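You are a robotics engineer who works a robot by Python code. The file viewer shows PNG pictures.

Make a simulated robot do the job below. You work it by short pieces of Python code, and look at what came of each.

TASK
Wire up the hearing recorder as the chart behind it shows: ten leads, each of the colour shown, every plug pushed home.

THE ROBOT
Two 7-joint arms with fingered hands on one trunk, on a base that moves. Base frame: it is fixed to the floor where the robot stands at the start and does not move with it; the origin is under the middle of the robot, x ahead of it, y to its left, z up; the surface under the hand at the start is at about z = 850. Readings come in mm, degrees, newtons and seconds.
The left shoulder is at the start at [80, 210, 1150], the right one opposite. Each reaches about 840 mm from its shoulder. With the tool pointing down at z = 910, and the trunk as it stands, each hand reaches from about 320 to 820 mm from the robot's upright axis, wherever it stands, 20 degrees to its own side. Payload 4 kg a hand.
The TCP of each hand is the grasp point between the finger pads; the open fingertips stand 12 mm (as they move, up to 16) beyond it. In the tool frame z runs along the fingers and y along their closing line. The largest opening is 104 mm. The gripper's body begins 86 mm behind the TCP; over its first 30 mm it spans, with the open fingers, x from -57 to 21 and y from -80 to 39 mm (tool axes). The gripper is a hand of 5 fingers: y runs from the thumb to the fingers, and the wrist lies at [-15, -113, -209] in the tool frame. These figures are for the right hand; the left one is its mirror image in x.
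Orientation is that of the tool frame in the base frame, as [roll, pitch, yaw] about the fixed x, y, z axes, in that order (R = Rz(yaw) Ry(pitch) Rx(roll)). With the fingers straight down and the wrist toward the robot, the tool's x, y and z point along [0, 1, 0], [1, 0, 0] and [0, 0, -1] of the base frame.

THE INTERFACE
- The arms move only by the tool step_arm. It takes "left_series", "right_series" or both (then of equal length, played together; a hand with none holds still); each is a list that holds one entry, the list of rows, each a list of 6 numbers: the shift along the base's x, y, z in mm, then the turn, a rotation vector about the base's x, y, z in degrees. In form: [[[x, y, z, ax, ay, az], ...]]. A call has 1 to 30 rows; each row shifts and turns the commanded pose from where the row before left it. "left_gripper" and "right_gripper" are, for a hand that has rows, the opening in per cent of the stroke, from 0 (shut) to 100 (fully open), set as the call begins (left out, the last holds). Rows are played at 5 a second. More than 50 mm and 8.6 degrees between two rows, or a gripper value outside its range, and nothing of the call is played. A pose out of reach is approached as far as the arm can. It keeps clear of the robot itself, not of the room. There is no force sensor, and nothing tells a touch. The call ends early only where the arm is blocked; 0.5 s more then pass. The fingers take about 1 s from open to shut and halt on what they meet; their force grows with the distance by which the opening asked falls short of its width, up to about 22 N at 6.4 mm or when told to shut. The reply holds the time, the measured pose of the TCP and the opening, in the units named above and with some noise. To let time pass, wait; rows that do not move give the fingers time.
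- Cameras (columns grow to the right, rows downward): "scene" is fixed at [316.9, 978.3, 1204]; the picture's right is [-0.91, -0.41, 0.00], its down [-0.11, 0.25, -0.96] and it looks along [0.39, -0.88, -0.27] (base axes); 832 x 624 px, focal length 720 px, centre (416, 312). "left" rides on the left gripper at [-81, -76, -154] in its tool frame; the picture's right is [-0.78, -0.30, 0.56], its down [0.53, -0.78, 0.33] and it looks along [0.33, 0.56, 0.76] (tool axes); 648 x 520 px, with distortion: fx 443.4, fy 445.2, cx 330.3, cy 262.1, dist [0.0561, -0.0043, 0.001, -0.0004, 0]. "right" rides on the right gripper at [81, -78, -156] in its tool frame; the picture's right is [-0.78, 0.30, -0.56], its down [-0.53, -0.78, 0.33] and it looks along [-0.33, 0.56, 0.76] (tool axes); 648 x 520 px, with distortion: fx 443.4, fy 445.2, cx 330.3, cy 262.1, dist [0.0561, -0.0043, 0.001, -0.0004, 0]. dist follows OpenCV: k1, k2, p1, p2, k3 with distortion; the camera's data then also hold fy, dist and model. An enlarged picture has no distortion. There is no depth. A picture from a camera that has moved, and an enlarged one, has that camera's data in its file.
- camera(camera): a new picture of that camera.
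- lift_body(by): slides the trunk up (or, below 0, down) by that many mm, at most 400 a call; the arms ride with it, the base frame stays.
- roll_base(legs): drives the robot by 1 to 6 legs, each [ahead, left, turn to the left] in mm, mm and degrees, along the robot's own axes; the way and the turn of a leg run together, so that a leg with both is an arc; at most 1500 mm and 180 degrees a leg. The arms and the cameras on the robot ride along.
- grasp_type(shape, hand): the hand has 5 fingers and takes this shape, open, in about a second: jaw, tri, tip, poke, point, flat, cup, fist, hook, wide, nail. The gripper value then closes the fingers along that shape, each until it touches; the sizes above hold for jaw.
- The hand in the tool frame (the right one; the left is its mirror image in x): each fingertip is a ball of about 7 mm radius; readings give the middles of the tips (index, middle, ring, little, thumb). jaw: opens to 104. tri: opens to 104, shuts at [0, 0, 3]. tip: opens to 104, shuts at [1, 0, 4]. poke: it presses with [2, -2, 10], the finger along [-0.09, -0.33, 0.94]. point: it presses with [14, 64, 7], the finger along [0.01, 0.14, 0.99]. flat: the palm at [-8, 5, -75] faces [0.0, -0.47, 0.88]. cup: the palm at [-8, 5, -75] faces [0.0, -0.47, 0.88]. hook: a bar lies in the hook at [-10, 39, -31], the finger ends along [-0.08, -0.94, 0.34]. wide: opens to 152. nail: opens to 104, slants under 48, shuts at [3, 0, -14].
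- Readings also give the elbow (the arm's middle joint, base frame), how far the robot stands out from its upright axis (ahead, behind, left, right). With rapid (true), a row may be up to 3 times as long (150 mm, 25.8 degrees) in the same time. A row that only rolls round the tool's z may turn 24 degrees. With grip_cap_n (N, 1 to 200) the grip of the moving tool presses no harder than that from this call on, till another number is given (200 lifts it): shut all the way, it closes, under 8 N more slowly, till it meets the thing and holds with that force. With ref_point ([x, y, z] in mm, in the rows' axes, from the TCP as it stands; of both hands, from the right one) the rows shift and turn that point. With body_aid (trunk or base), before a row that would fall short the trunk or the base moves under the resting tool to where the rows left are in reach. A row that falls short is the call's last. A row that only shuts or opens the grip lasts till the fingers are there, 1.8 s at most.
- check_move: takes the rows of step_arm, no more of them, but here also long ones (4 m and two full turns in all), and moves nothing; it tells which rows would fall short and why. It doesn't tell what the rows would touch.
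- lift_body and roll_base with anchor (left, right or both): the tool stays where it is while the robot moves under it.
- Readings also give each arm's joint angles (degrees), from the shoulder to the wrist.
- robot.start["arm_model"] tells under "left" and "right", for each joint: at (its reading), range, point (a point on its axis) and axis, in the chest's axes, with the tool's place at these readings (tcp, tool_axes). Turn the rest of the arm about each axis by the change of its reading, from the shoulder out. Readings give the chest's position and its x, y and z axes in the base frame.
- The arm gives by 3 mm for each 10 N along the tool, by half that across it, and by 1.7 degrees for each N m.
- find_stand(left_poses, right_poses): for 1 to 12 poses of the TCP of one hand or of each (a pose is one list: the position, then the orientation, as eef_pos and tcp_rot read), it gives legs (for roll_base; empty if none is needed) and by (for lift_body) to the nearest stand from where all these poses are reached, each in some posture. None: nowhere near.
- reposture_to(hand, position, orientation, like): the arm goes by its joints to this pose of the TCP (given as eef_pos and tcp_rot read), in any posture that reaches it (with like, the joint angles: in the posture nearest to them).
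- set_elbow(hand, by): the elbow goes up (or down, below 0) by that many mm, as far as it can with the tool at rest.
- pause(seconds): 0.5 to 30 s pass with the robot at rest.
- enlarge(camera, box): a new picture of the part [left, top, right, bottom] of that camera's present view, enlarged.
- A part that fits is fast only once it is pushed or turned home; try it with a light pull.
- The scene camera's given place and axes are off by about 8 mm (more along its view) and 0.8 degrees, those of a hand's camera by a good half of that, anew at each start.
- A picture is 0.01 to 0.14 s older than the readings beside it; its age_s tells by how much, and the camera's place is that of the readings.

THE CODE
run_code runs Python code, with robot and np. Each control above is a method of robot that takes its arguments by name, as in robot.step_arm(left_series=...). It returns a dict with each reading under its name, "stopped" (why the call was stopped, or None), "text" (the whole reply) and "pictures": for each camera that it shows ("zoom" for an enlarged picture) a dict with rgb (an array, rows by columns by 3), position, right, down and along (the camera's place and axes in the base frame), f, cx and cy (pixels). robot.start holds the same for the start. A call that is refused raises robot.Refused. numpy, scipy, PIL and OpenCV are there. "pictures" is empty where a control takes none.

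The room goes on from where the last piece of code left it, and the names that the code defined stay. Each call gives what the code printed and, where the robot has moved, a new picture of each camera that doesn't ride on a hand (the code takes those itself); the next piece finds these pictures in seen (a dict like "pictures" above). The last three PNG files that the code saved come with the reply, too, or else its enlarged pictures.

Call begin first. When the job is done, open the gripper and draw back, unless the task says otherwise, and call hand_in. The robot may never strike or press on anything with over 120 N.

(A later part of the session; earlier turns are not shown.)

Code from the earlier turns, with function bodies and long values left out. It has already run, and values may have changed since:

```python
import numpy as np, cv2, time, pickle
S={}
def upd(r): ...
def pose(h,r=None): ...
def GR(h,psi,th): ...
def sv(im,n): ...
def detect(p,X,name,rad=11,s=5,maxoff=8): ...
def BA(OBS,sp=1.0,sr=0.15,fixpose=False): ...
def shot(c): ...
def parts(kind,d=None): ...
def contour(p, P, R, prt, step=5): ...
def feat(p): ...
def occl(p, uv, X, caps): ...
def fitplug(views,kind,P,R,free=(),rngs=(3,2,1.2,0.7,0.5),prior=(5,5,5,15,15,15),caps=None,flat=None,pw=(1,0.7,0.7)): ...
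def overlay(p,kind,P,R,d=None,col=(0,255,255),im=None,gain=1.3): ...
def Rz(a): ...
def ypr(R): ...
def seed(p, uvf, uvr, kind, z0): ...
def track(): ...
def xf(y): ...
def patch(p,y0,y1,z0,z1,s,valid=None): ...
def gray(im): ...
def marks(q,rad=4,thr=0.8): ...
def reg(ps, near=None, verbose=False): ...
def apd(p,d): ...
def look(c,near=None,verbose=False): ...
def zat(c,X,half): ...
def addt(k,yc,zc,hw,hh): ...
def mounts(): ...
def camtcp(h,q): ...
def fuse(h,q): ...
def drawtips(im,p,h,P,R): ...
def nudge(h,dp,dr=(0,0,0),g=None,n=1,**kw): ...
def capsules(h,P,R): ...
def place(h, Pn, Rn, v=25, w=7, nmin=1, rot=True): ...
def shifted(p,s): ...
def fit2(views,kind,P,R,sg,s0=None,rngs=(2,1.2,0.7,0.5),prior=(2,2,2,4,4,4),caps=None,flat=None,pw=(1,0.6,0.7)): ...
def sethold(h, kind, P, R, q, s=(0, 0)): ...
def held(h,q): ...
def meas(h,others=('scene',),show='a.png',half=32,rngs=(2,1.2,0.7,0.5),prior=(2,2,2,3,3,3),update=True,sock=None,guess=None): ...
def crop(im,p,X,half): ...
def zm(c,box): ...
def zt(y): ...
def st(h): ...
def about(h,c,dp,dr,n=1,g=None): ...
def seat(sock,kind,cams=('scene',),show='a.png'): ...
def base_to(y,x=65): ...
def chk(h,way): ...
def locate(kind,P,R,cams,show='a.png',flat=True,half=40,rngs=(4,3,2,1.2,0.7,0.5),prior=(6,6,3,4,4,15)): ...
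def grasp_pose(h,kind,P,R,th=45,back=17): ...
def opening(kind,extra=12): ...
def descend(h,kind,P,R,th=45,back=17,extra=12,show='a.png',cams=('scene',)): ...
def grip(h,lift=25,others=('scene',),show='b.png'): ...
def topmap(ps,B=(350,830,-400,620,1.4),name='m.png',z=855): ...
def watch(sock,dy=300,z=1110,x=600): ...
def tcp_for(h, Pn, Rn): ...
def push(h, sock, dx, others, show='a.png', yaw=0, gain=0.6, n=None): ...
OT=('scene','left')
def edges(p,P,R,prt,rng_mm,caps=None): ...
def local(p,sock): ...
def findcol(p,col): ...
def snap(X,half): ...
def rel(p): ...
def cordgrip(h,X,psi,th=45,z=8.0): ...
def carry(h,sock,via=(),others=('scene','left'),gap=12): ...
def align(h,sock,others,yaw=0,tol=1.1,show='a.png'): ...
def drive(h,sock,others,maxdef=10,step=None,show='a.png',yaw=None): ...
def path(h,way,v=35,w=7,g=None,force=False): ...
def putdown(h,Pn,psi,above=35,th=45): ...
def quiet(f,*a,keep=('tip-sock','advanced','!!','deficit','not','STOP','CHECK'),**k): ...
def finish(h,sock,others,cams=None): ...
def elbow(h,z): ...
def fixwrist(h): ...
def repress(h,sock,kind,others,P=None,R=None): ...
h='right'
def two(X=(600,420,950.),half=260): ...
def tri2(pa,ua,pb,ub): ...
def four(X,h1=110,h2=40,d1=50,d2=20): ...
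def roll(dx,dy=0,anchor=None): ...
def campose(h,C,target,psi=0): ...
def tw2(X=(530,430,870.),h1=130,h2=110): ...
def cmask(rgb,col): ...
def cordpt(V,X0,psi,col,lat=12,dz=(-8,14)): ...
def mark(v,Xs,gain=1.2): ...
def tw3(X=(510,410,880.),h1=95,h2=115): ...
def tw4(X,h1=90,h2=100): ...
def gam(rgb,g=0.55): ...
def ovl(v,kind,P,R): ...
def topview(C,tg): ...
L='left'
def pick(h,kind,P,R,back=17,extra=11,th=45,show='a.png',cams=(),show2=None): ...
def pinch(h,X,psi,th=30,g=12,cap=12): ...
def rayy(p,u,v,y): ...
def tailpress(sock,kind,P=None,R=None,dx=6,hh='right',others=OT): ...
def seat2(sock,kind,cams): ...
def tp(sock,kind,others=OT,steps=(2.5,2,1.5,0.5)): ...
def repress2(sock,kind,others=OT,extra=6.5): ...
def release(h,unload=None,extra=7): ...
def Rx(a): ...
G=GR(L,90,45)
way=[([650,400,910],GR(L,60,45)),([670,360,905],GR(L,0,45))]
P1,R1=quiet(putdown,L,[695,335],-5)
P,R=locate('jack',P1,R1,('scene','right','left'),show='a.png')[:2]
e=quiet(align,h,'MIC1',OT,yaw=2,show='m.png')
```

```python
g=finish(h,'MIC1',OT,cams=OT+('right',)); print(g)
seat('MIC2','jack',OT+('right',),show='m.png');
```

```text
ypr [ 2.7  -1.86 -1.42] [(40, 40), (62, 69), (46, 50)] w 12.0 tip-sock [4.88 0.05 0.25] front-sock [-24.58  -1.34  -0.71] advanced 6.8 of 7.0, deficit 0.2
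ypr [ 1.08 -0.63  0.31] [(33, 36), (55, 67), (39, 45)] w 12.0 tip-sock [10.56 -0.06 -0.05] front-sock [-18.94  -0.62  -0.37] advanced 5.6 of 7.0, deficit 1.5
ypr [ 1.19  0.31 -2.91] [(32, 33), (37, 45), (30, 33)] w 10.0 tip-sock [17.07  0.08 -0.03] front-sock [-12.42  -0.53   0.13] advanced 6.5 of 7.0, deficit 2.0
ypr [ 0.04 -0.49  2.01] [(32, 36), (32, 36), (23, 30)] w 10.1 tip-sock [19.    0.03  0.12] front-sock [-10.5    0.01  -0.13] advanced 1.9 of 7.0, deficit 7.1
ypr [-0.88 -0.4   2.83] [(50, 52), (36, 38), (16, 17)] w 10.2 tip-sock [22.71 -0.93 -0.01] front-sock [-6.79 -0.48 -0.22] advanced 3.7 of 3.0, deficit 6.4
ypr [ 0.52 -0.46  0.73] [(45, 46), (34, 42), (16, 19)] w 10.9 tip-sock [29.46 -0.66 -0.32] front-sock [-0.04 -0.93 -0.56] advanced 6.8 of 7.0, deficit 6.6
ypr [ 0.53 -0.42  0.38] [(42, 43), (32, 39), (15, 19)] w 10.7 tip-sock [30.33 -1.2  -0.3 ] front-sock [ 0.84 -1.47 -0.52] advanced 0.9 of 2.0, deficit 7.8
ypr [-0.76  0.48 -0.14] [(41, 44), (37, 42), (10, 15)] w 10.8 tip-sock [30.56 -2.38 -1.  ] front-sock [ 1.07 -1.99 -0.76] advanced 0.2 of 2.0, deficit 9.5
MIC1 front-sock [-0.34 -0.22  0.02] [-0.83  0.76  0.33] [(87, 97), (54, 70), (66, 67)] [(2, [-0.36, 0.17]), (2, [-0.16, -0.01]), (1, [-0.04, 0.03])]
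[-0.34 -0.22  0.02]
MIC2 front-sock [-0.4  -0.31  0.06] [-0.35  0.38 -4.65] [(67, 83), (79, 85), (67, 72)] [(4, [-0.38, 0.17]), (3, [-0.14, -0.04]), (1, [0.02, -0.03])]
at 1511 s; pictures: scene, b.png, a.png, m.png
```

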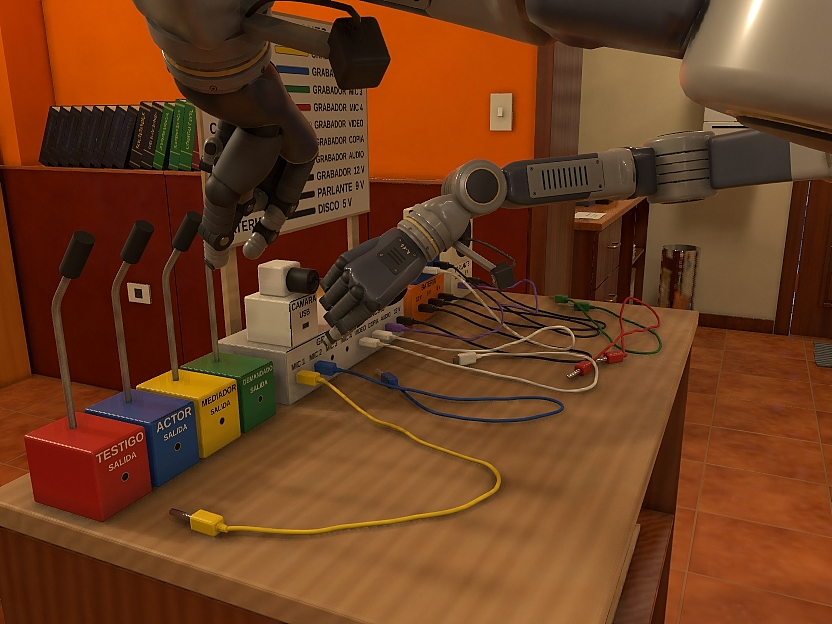

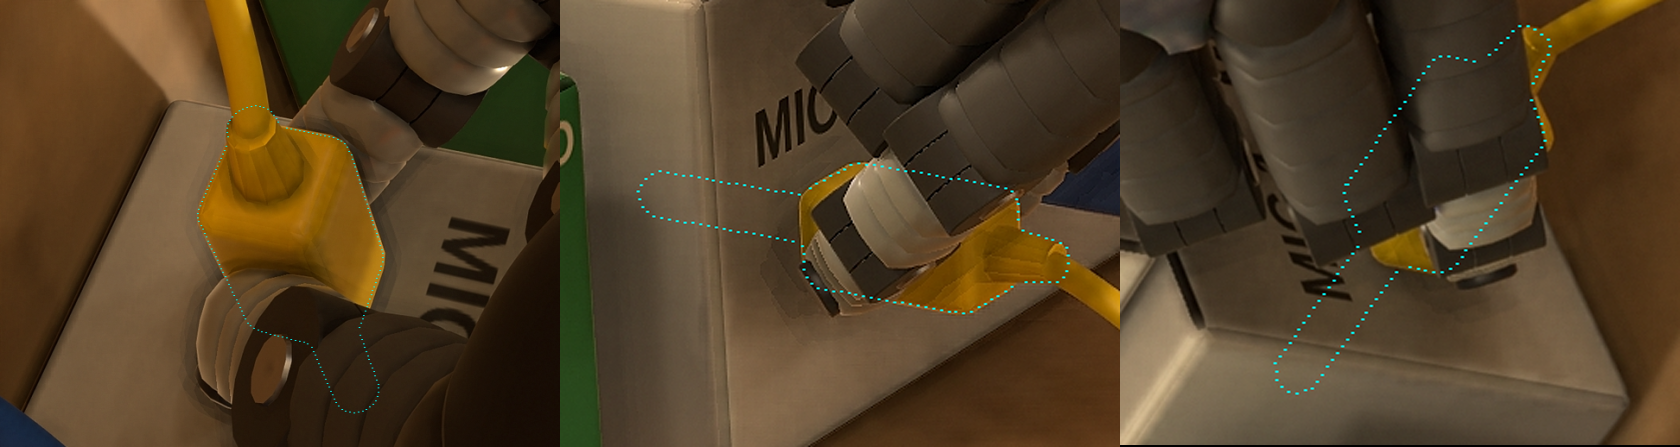

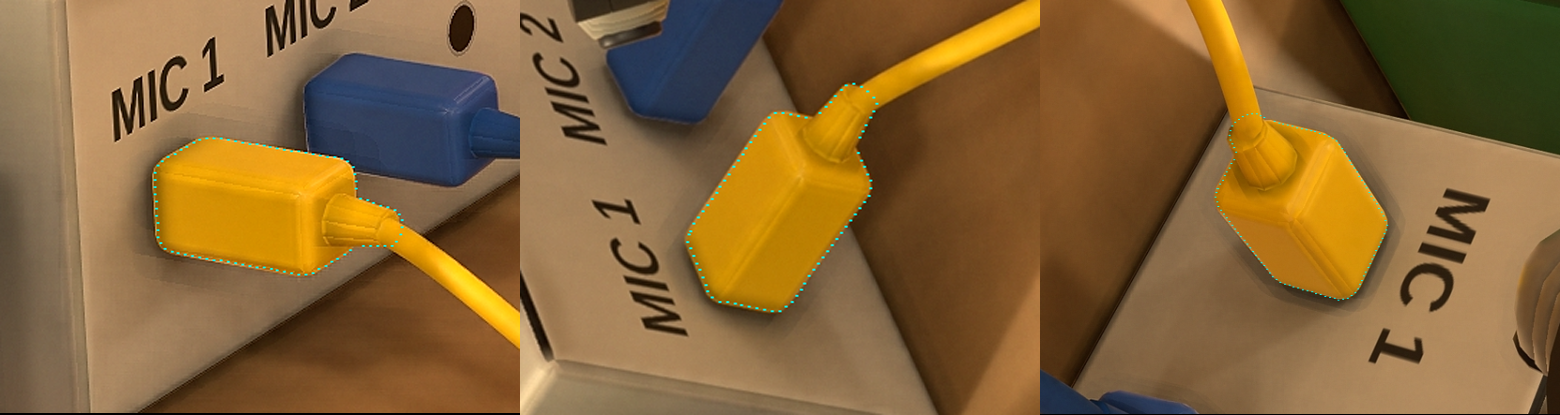

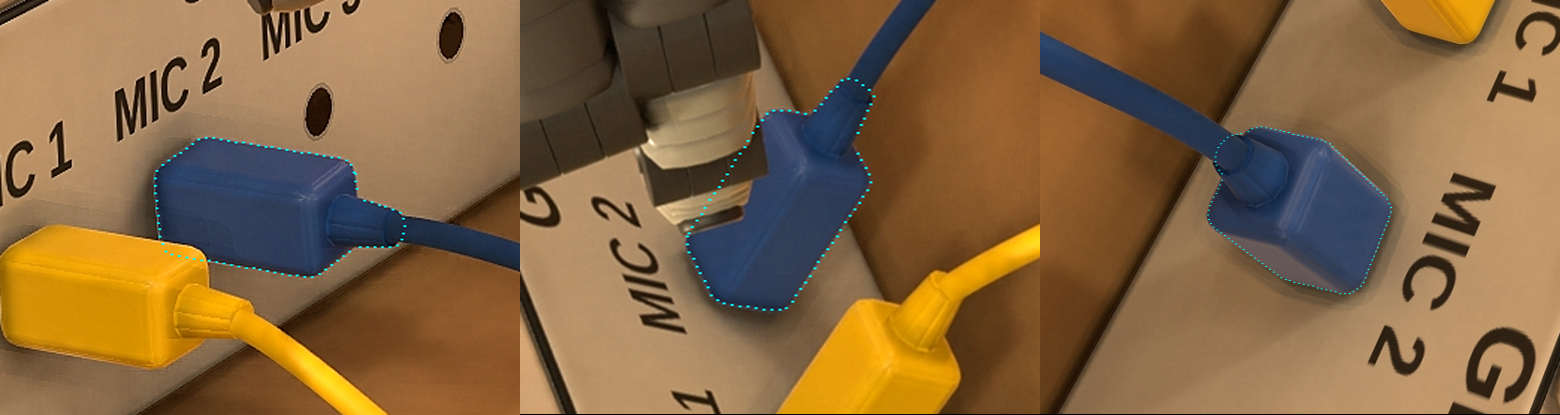

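```python
path(h,[([660,300,1020],GR(h,0,45))])
path(L,[([600,620,1150],GR(L,0,25))])
base_to(400,60)
watch('MED',z=1140)
way=[([690,555,965],GR(h,-10,45))]
path(h,way,g=25)
P,R=locate('jack',np.array([738,553,858.]),Rz(-10),('scene','right','left'),show='a.png',prior=(8,8,2,4,4,20),rngs=(8,6,4,3,2,1.2,0.7,0.5))[:2]
print(S['right_elbow'],S['left_elbow'])
```

```text
right at [ 657.7  299.8 1023.2] err [-2.3 -0.2  3.2] [-0.07  0.2   0.23] elbow [383.6, -82.8, 1190.5] q [ 32.  90. -92.  91.  72. -34. -37.]
left at [ 601.3  619.1 1149.6] err [ 1.3 -0.9 -0.4] [-0.18  0.1  -0.18] elbow [244.8, 788.2, 1244.0] q [ 65. 102. -73.  69. -51.  82.  92.]
base [57.6, 401.0, -0.1] None
left at [ 599.5  724.8 1140.1] err [-0.5   0.59  0.1 ] [-0.18 -0.    0.12] elbow [240.7, 887.4, 1239.9] q [ 66. 100. -73.  70. -51.  82.  92.]
right at [689.1 557.2 965.9] err [-0.9  2.2  0.9] [-0.21  0.04 -0.11] elbow [435.2, 183.2, 1151.7] q [ -2.  82. -92.  65.  43. -41.  -8.]
plug [727.58 559.31 856.95] [-2.47  0.06 -1.01] [(99, 115), (96, 101), (107, 114)] sh [-0.38  0.15 -0.09 -0.02  0.33  0.25] above table -0.65
[435.2, 183.2, 1151.7] [241.9, 887.6, 1242.5]
at 1518 s; pictures: scene, a.png
```

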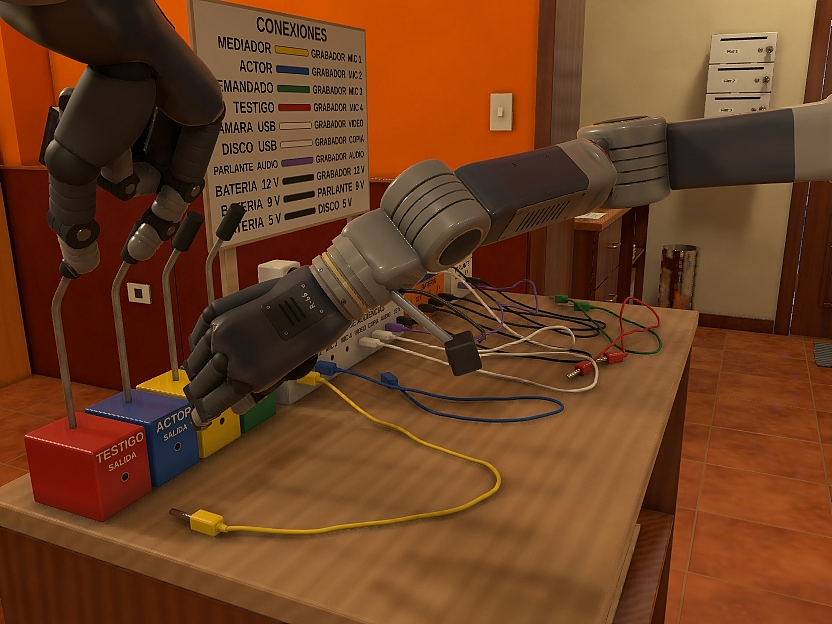

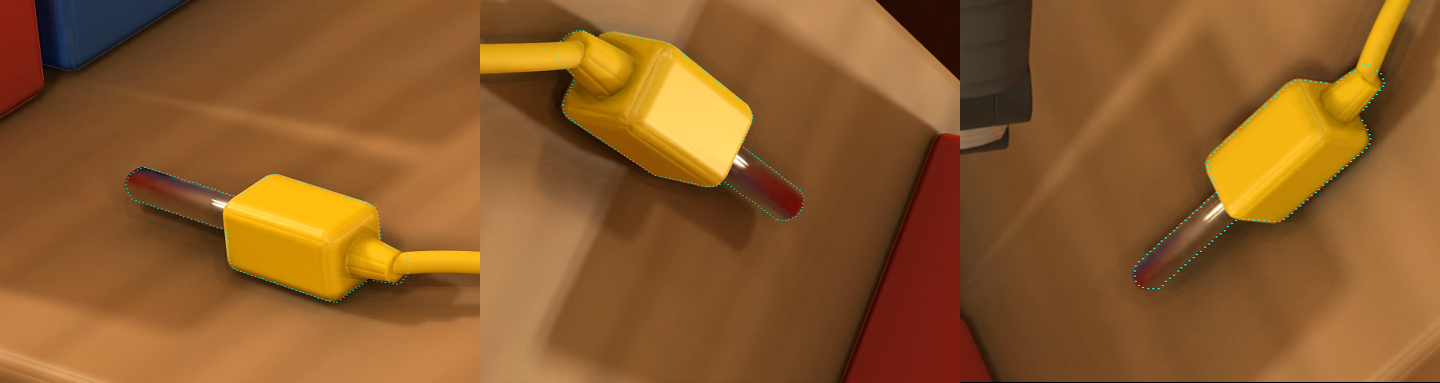

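```python
quiet(pick,h,'jack',P,R,show=None,back=17,extra=10)
quiet(meas,h,OT,show=None,prior=(3,3,3,6,6,6),rngs=(3,2,1.2,0.7,0.5))
carry(h,'MED',via=[([700,520,930],None)])
e=quiet(align,h,'MED',OT,yaw=2,show='m.png'); print(e, S['right_tcp_rot'])
```

```text
ypr [-5.35  0.72 -2.61] [(41, 41)] w 6.9
ypr [-5.67  0.57 -1.97] [(42, 44), (32, 33), (25, 35)] w 6.9
right at [745.1 426.3 882.5] err [-0.47  1.65  0.18] [ 0.02 -0.06  0.22] elbow [403.5, 90.5, 1097.7] q [ 17.  72. -94.  57.  97. -21. -82.]
ypr [0.4  0.8  4.56] [(35, 36), (66, 70), (61, 68)] w 6.4 tip-sock [-12.16   3.85  -3.94] front-sock [-41.65   3.64  -3.52]
ypr [ 1.28 -0.58 -1.83] [(45, 45), (44, 79), (22, 44)] w 6.9 tip-sock [-6.2  -1.18  0.51] front-sock [-35.69  -1.84   0.21]
ypr [ 2.35 -0.23 -1.07] [(39, 42), (38, 67), (34, 67)] w 6.9 tip-sock [-2.63  0.32  0.39] front-sock [-32.1   -0.89   0.27]
[-2.63  0.32  0.39] [-178.9, 45.7, -173.7]
at 1529 s; pictures: scene, m.png
```

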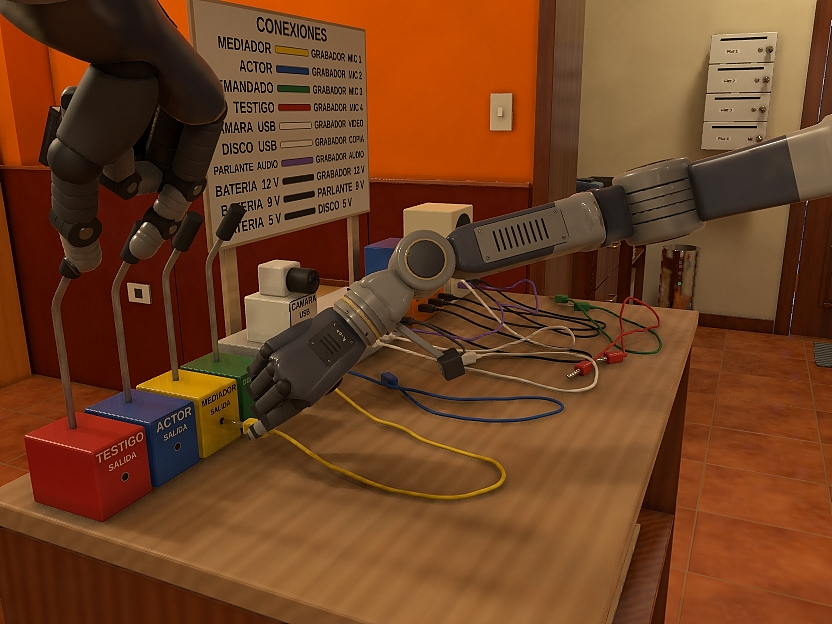

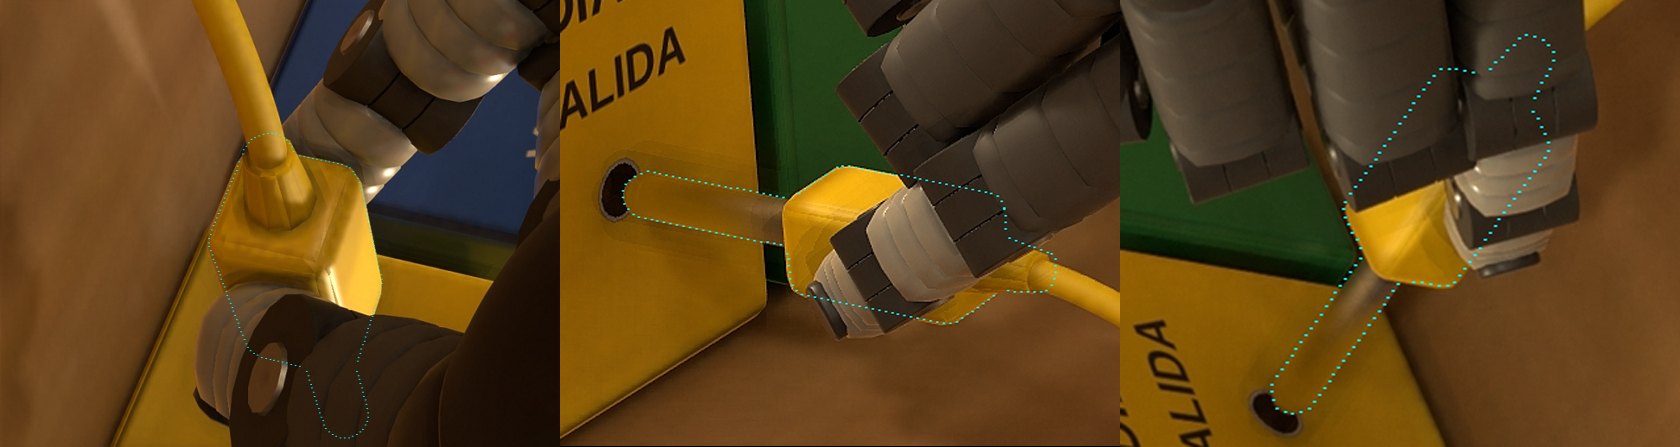

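```python
import cv2
BOX=[20,340,290,540]
def boxshot(): return robot.enlarge(camera='scene',box=BOX)['pictures']['zoom']['rgb']
ref=boxshot()
def boxmove(ref,win):
    a=cv2.cvtColor(ref,cv2.COLOR_RGB2GRAY).astype(np.float32); b=cv2.cvtColor(boxshot(),cv2.COLOR_RGB2GRAY).astype(np.float32)
    x0,y0,x1,y1=win; w=cv2.createHanningWindow((x1-x0,y1-y0),cv2.CV_32F)
    return np.round(cv2.phaseCorrelate(a[y0:y1,x0:x1],b[y0:y1,x0:x1],w)[0],2)
WIN={'MED':(380,70,600,250),'ACT':(220,120,460,330),'TES':(20,220,380,450),'DEM':(520,30,720,150)}
sv(ref,'a.png')
for i in range(3):
    quiet(push,h,'MED',7,OT,show='b.png',yaw=1.5); print('box',boxmove(ref,WIN['MED']))
```

```text
ypr [ 1.74  0.3  -0.42] [(43, 44), (46, 60), (28, 55)] w 6.9 tip-sock [ 5.03 -0.44 -0.22] front-sock [-24.46  -1.33  -0.07] advanced 7.6 of 7.0, deficit 0.0
box [ 0.53 -0.05]
ypr [-0.92  0.14 -1.28] [(31, 36), (44, 55), (35, 38)] w 5.0 tip-sock [10.35 -1.79 -0.68] front-sock [-19.15  -1.32  -0.61] advanced 5.3 of 7.0, deficit 1.7
box [ 0.54 -0.04]
ypr [ 0.57  1.5  -3.46] [(24, 25), (42, 50), (23, 31)] w 6.4 tip-sock [15.52 -0.9  -0.89] front-sock [-13.97  -1.19  -0.12] advanced 5.2 of 7.0, deficit 3.5
box [ 0.52 -0.03]
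at 1532 s; pictures: scene, a.png, b.png
```

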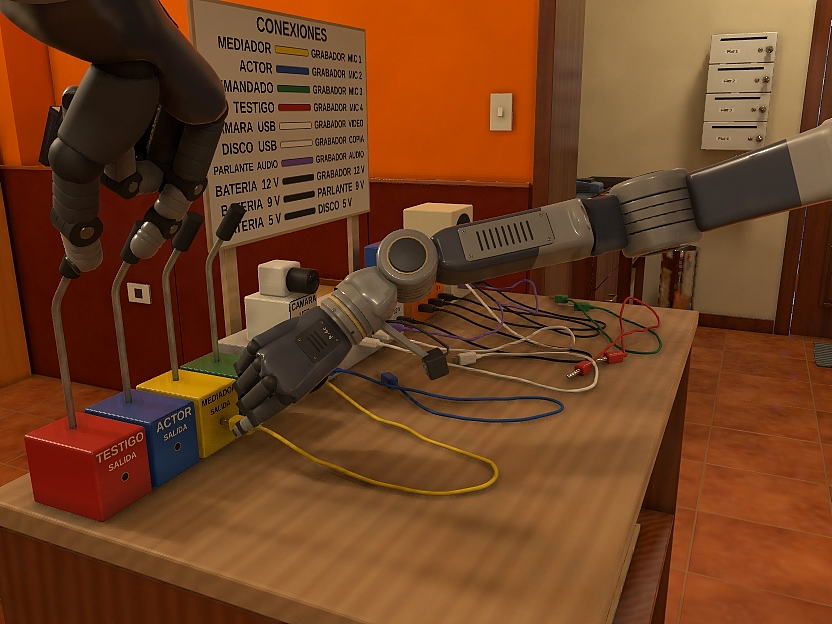

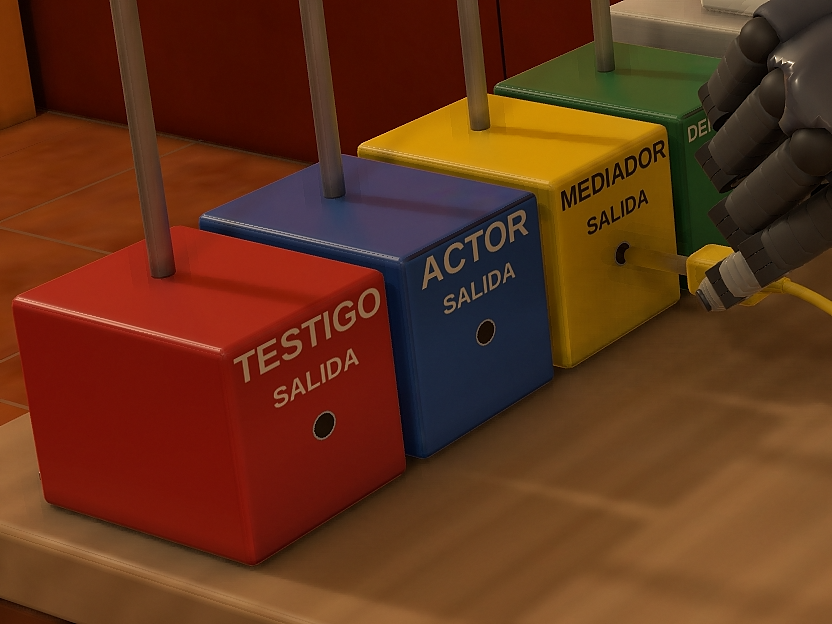

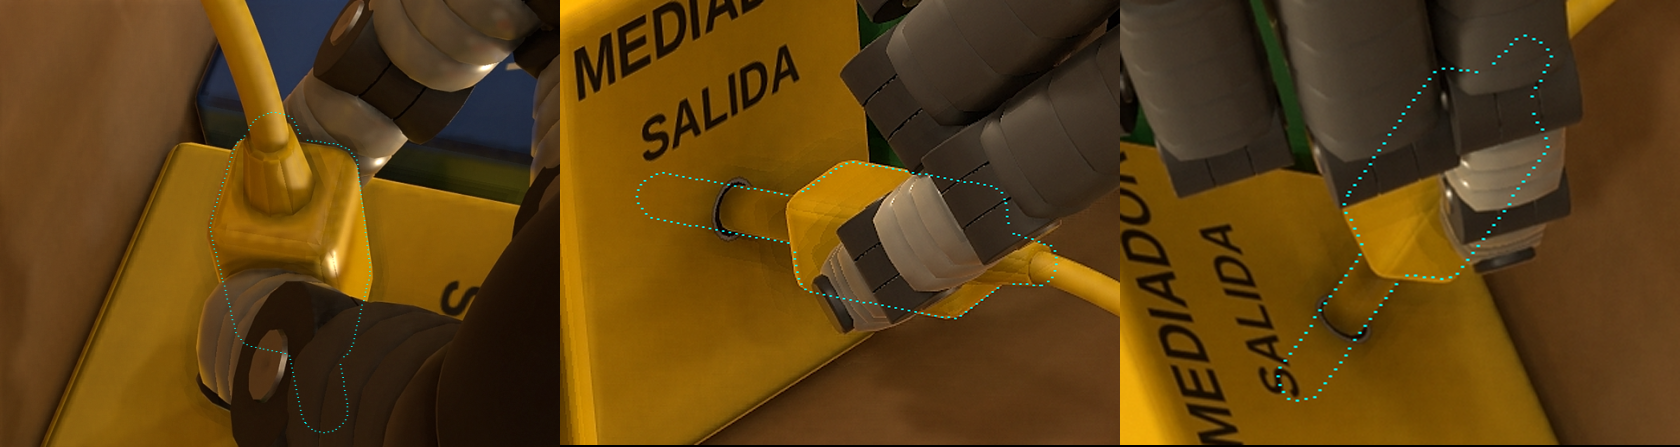

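```python
g=finish(h,'MED',OT,cams=OT+('right',)); print(g,'box',boxmove(ref,WIN['MED']))
```

```text
ypr [-1.29  0.98  2.  ] [(25, 29), (41, 47), (23, 26)] w 5.7 tip-sock [18.71 -1.24 -1.19] front-sock [-10.78  -0.58  -0.69] advanced 3.2 of 7.0, deficit 7.3
ypr [0.09 1.   4.39] [(40, 40), (31, 33), (21, 23)] w 5.8 tip-sock [19.38  0.13 -0.78] front-sock [-10.12   0.08  -0.26] advanced 0.7 of 3.0, deficit 9.7
ypr [0.01 0.52 1.31] [(30, 30), (34, 36), (18, 19)] w 6.0 tip-sock [25.06 -0.53 -0.58] front-sock [-4.44 -0.54 -0.31] advanced 5.7 of 3.0, deficit 7.0
ypr [ 0.18  0.06 -0.66] [(37, 38), (38, 42), (14, 14)] w 6.0 tip-sock [28.55 -0.75 -0.45] front-sock [-0.95 -0.84 -0.42] advanced 3.5 of 3.0, deficit 6.5
ypr [-0.36  0.23 -0.68] [(31, 31), (39, 44), (10, 14)] w 6.0 tip-sock [29.68 -0.81 -0.52] front-sock [ 0.18 -0.62 -0.4 ] advanced 1.1 of 2.5, deficit 7.8
ypr [-0.5   0.29  0.29] [(31, 31), (41, 45), (14, 17)] w 6.0 tip-sock [29.66 -1.03 -0.62] front-sock [ 0.16 -0.77 -0.47] advanced -0.0 of 2.0, deficit 9.8
MED front-sock [-0.3   0.01 -0.02] [-0.02  0.91  1.99] [(73, 92), (59, 75), (79, 83)] [(7, [-0.32, 0.14]), (4, [-0.22, -0.18]), (1, [-0.02, 0.05])]
[-0.3   0.01 -0.02] box [ 0.52 -0.02]
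at 1541 s; pictures: scene, b.png, a.png
```

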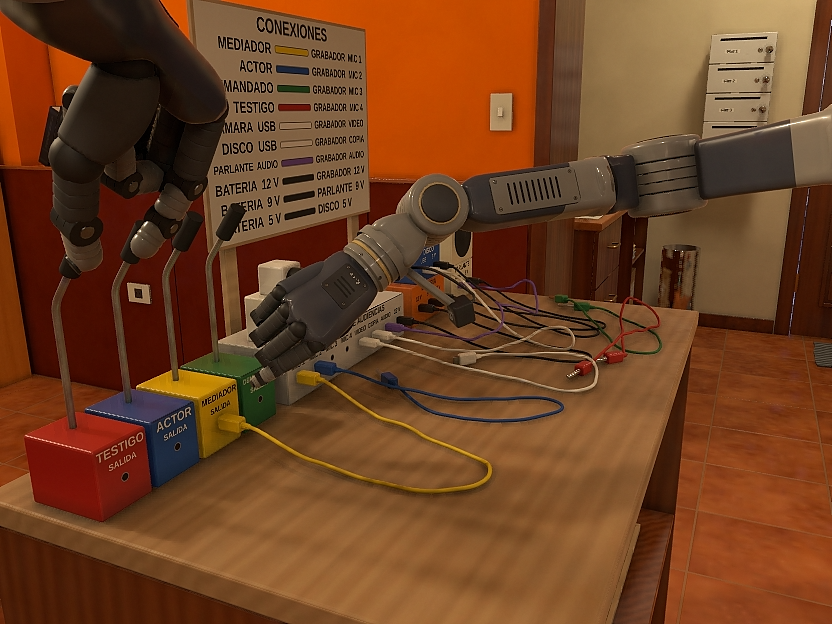

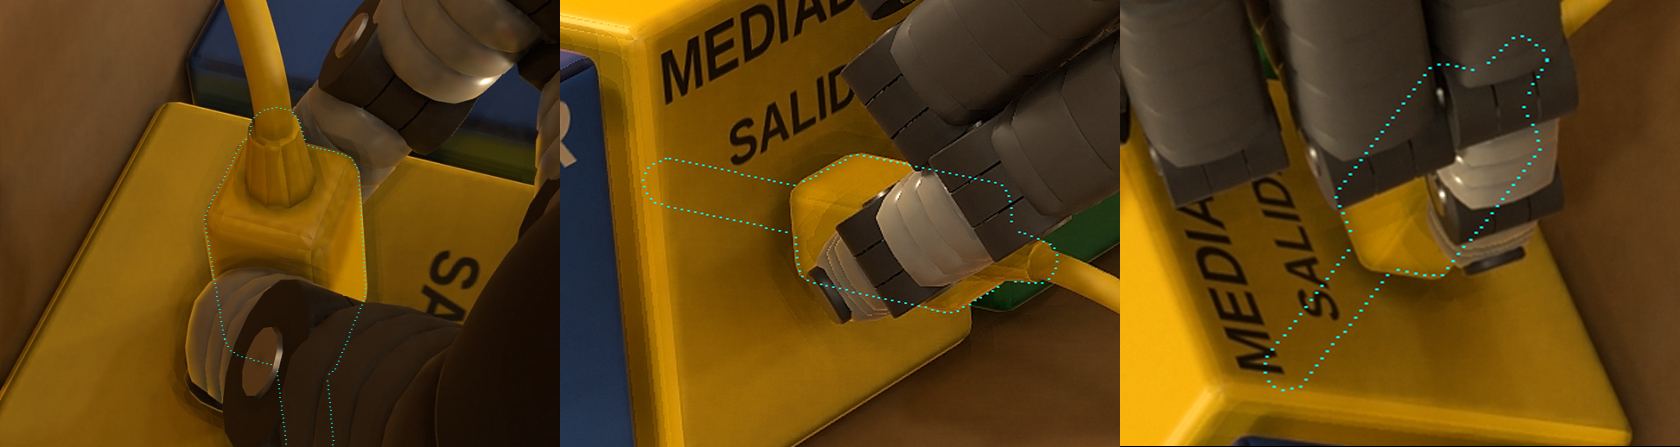

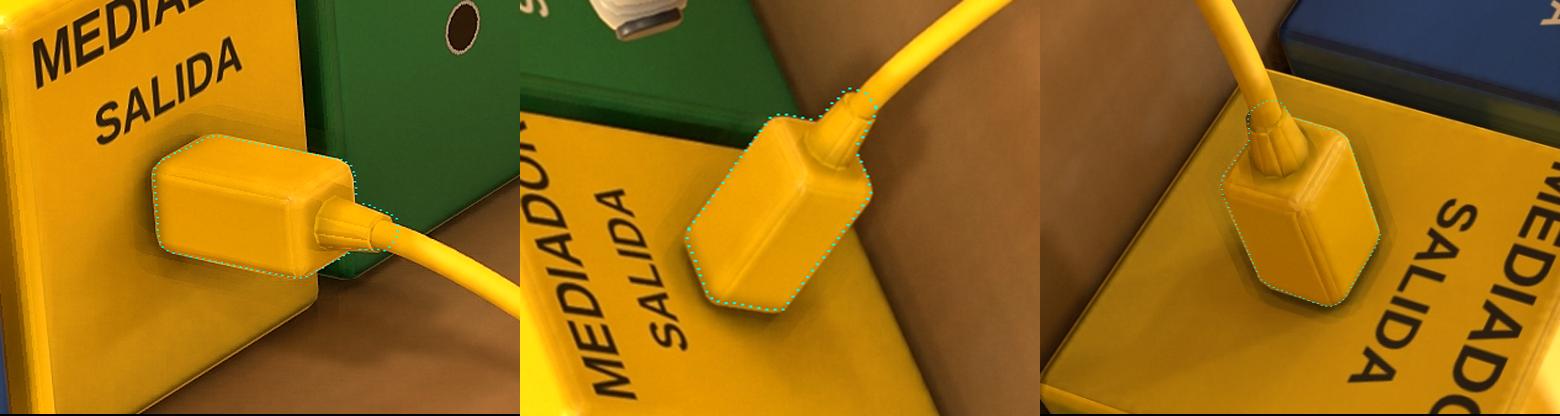

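```python
path(h,[([650,340,1030],GR(h,-10,45))])
base_to(300,55)
path(L,[([600,520,1130],GR(L,0,25))])
path(h,[([700,200,965],GR(h,-38,45))],g=25)
P,R=locate('jack',np.array([744,167,858.]),Rz(-38),('scene','right','left'),show='a.png',prior=(8,8,2,4,4,20),rngs=(8,6,4,3,2,1.2,0.7,0.5))[:2]
print(S['right_elbow']); sv(gam(look('right')['rgb'],0.8),'b.png')
```

```text
right at [ 649.8  338.5 1030.3] err [-0.2 -1.5  0.3] [-0.23 -0.06  0.29] elbow [350.6, -18.3, 1229.8] q [ 40.  97. -96.  99.  63. -33. -18.]
base [55.8, 303.4, 0.1] None
left at [ 600.2  520.4 1130.4] err [0.2 0.4 0.4] [ 0.27 -0.1   0.33] elbow [274.6, 779.1, 1239.4] q [ 58. 100. -73.  82. -58.  71. 108.]
right at [699.2 202.5 965.3] err [-0.8  2.5  0.3] [-0. -0. -0.] elbow [385.2, -69.9, 1160.2] q [ 30.  83. -97.  88.  31. -54.  13.]
plug [735.78 176.33 858.32] [-38.89  -0.15   0.23] [(74, 81), (102, 113), (89, 102)] sh [-0.91  0.12 -0.51  1.15 -0.51  0.  ] above table 0.18
[385.2, -69.9, 1160.2]
at 1547 s; pictures: scene, a.png, b.png
```

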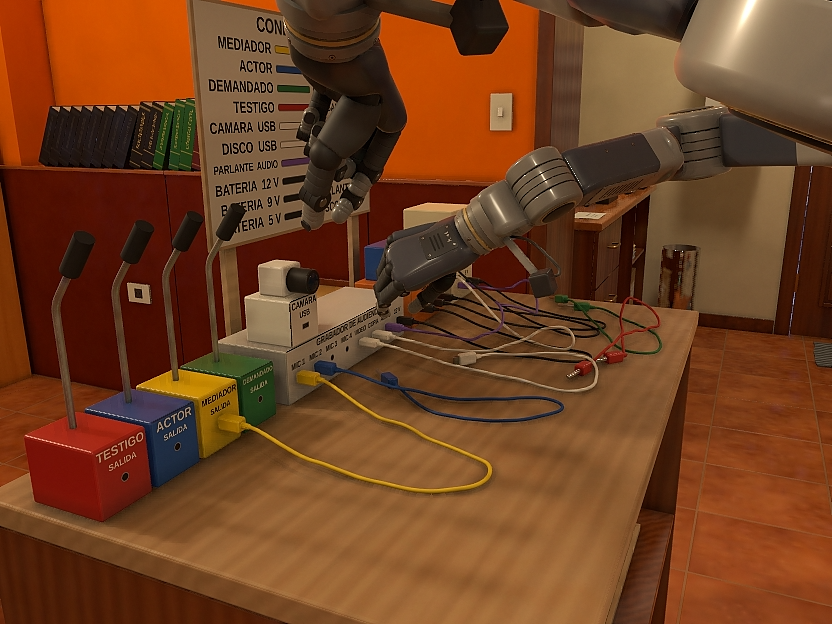

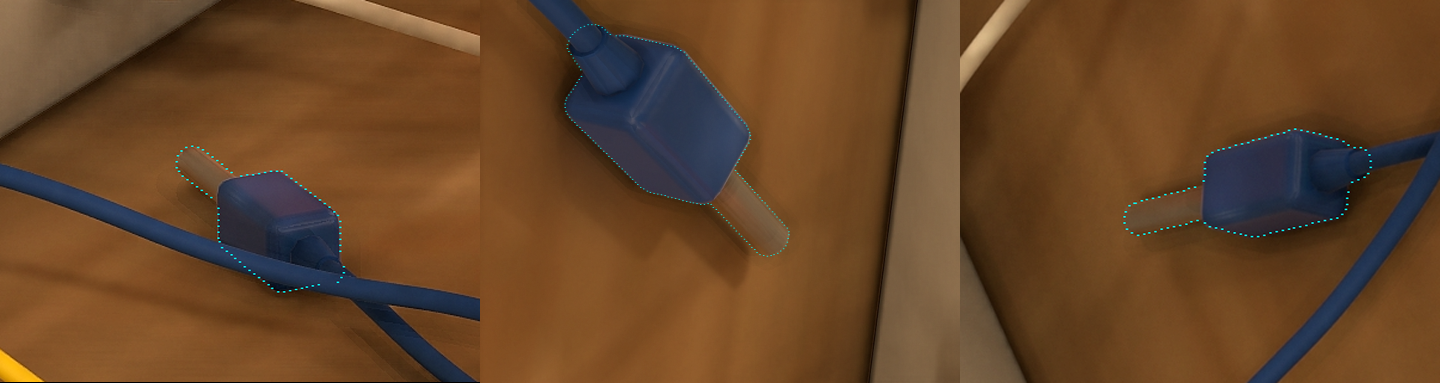

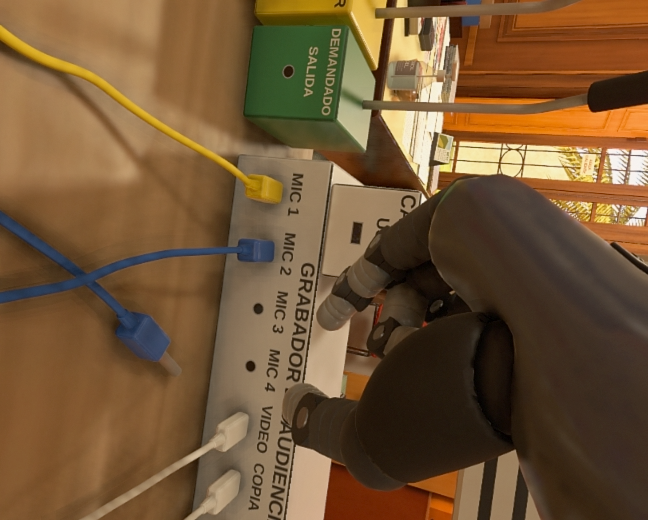

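```python
quiet(pick,h,'jack',P,R,show=None,back=16,extra=9)
path(h,[([710,170,940],GR(h,-30,45)),([670,170,1040],GR(h,-15,45))],v=15)
z=robot.enlarge(camera='scene',box=[280,220,600,460]); sv(gam(z['pictures']['zoom']['rgb'],0.75),'a.png')
path(h,[([640,200,1150],GR(h,0,45))],v=15)
z=robot.enlarge(camera='scene',box=[240,120,660,435]); sv(gam(z['pictures']['zoom']['rgb'],0.75),'b.png')
```

```text
ypr [-39.6   -1.09  -2.39] [(41, 44)] w 8.0
right at [ 670.7  169.2 1039.3] err [ 0.7 -0.8 -0.7] [ 0.24  0.35 -0.06] elbow [319.0, -138.8, 1247.2] q [ 48. 100. -97.  96.  74. -30. -27.]
right at [ 641.4  200.4 1150.1] err [1.4 0.4 0.1] [-0.  -0.   0.1] elbow [320.4, -144.2, 1239.7] q [ 48. 100. -74.  93. 100. -49. -58.]
at 1559 s; pictures: scene, a.png, b.png
```

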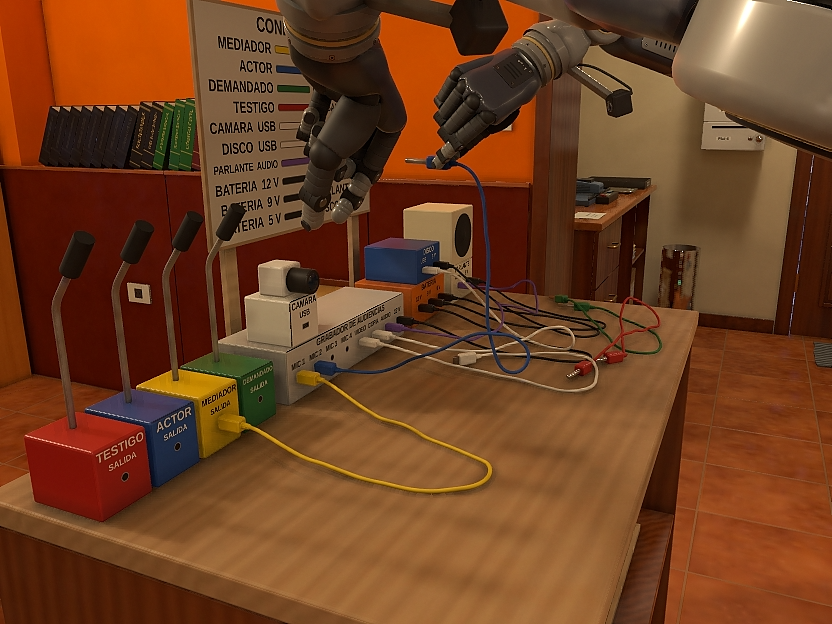

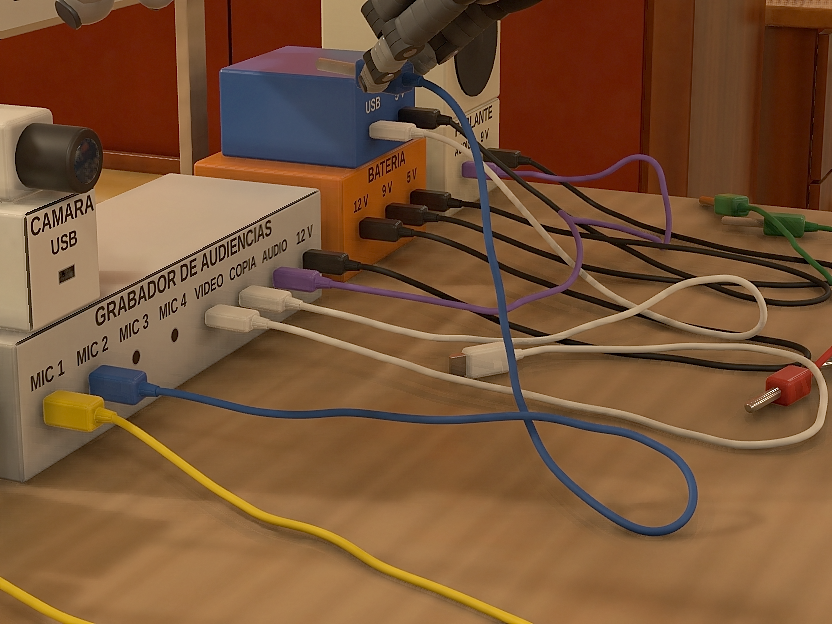

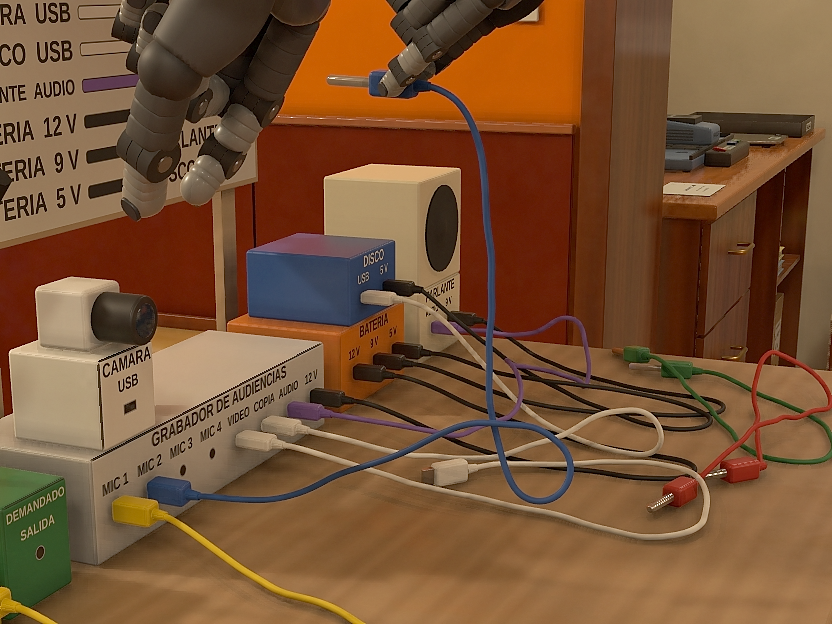

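```python
way=[([620,20,1130],GR(h,0,45)),([600,-140,1130],GR(h,0,45))]
print(chk(h,way)); path(h,way,v=15)
z=robot.enlarge(camera='scene',box=[240,120,660,435]); sv(gam(z['pictures']['zoom']['rgb'],0.75),'a.png')
sv(gam(look('left')['rgb'],0.8),'b.png')
```

```text
True
right at [ 599.2 -140.7 1131. ] err [-0.8 -0.7  1. ] [ 0.07  0.1  -0.03] elbow [190.9, -202.9, 1164.0] q [  76.   87.  -62.   65.  121.  -82. -113.]
at 1565 s; pictures: scene, a.png, b.png
```

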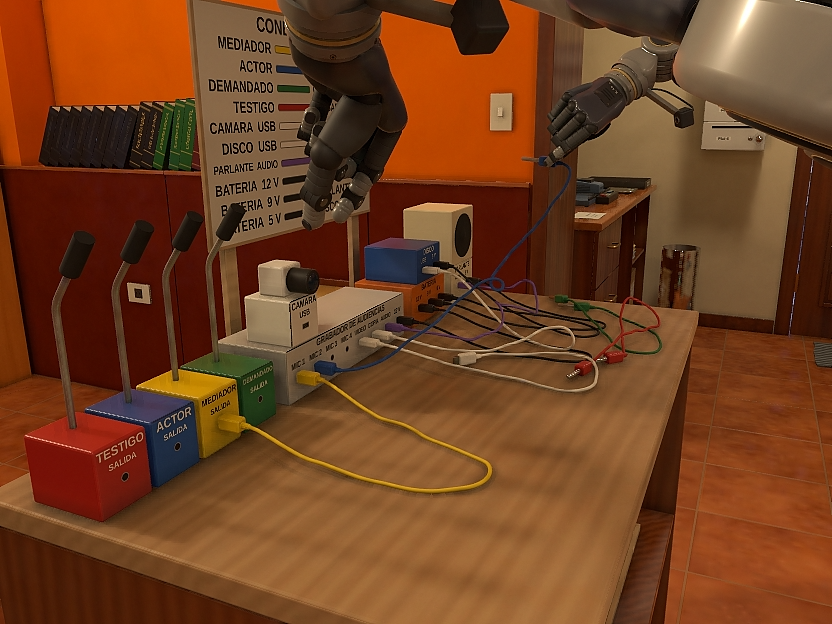

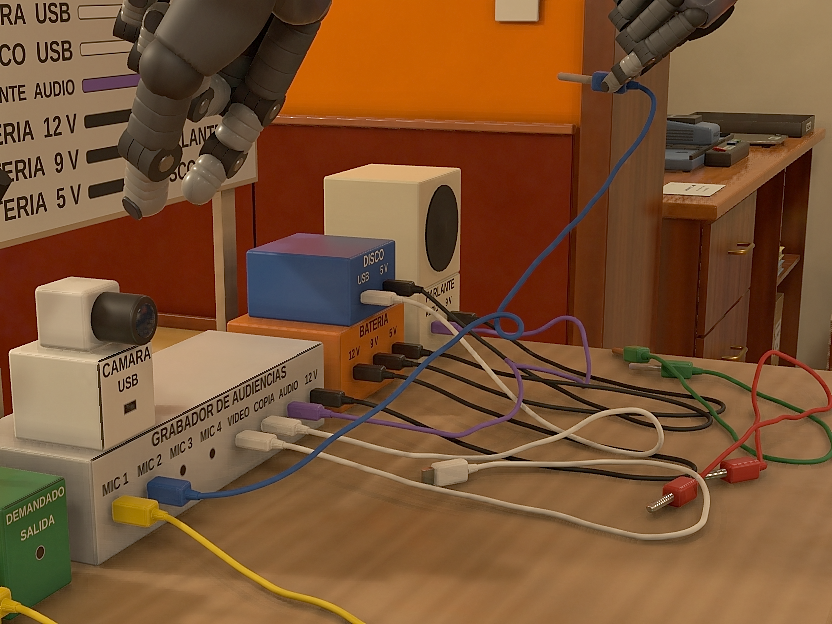

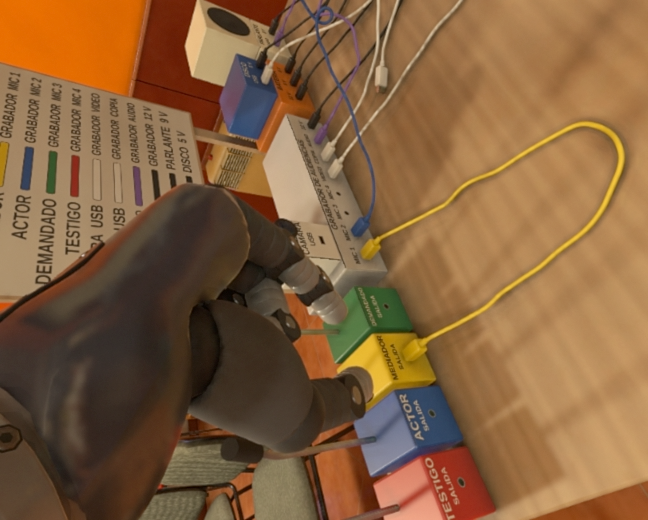

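```python
path(h,[([610,30,1160],GR(h,0,45)),([610,200,1190],GR(h,0,45))],v=18)
path(L,[([600,625,1150],GR(L,0,25))])
base_to(400,58)
watch('ACT',dy=250,z=1170)
path(h,[([610,400,1120],GR(h,0,45))],v=18)
quiet(meas,h,(),show='b.png',prior=(3,3,3,6,6,6),rngs=(3,2,1.2,0.7,0.5))
```

```text
right at [ 608.9  201.5 1190.4] err [-1.1  1.5  0.4] [ 0.07 -0.3   0.07] elbow [317.8, -145.0, 1236.1] q [ 49. 100. -65.  97.  98. -58. -53.]
left at [ 599.1  624.5 1149.6] err [-0.9 -0.5 -0.4] [-0.27  0.1  -0.13] elbow [249.0, 788.8, 1234.1] q [ 64. 100. -70.  68. -54.  85.  93.]
base [55.5, 397.8, 0.0] None
left at [ 600.9  740.9 1169.8] err [ 0.9  -1.34 -0.2 ] [-0.18 -0.1  -0.28] elbow [251.8, 877.3, 1239.1] q [ 63. 101. -67.  62. -54.  90.  90.]
right at [ 610.2  398.5 1119.4] err [ 0.2 -1.5 -0.6] [-0.  -0.3 -0.2] elbow [370.6, 3.2, 1232.7] q [ 34.  99. -79. 100.  78. -48. -31.]
ypr [-0.55 -5.9  -0.67] [(51, 52)] w 8.5
at 1577 s; pictures: scene, b.png
```

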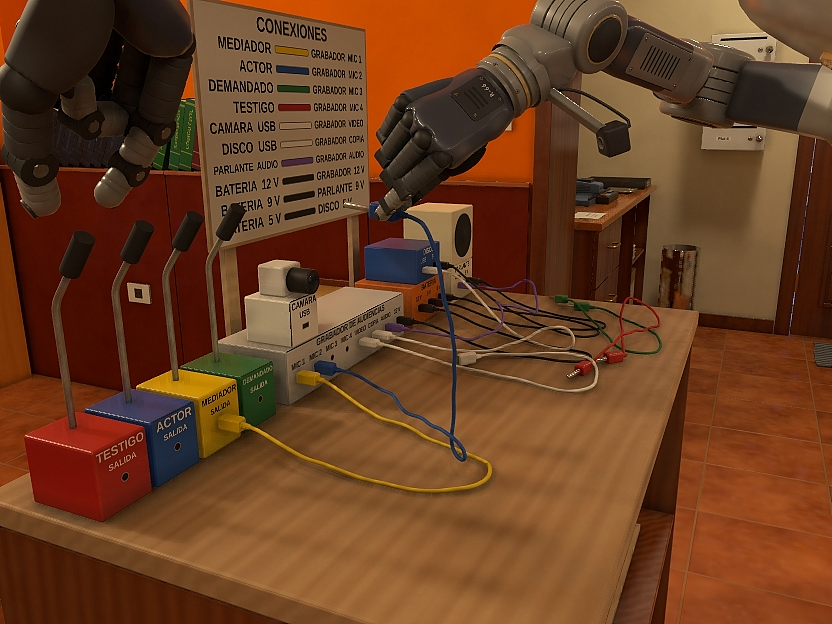

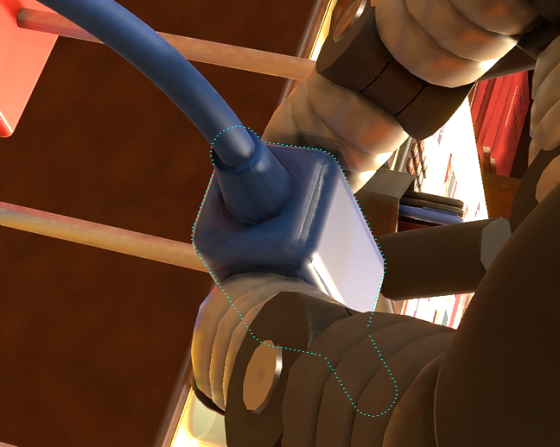

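```python
carry(h,'ACT',via=[([600,480,1020],None),([650,492,940],None)])
e=quiet(align,h,'ACT',OT,yaw=2,show='m.png'); print(e, S['right_tcp_rot'])
```

```text
right at [745.7 495.8 882.1] err [-0.85  0.3  -1.48] [-0.07  0.01  0.12] elbow [422.1, 158.4, 1103.1] q [  2.  73. -88.  44.  89. -28. -69.]
ypr [-2.76 -1.03 -3.09] [(37, 37), (32, 37), (3, 12)] w 8.5 tip-sock [-10.69  -1.67  -3.41] front-sock [-40.16  -0.25  -3.93]
ypr [ 4.81  1.03 -2.86] [(27, 29), (24, 30), (17, 19)] w 10.1 tip-sock [-6.91  4.13 -0.27] front-sock [-36.31   1.65   0.26]
ypr [6.97 1.58 1.41] [(34, 34), (88, 91), (54, 62)] w 10.1 tip-sock [-2.38  3.3  -1.44] front-sock [-31.65  -0.28  -0.63]
ypr [ 1.83  0.64 -1.56] [(39, 39), (77, 79), (54, 62)] w 10.2 tip-sock [-7.76  0.73 -0.09] front-sock [-37.24  -0.21   0.23]
ypr [-2.85  0.39  4.08] [(34, 34), (72, 73), (64, 70)] w 8.8 tip-sock [-2.67 -2.95 -0.63] front-sock [-32.13  -1.49  -0.43]
ypr [2.31 0.09 1.07] [(29, 29), (82, 84), (45, 57)] w 8.8 tip-sock [-7.63  0.97  0.43] front-sock [-37.1   -0.22   0.48]
[-7.63  0.97  0.43] [176.0, 41.6, -179.4]
at 1585 s; pictures: scene, m.png
```

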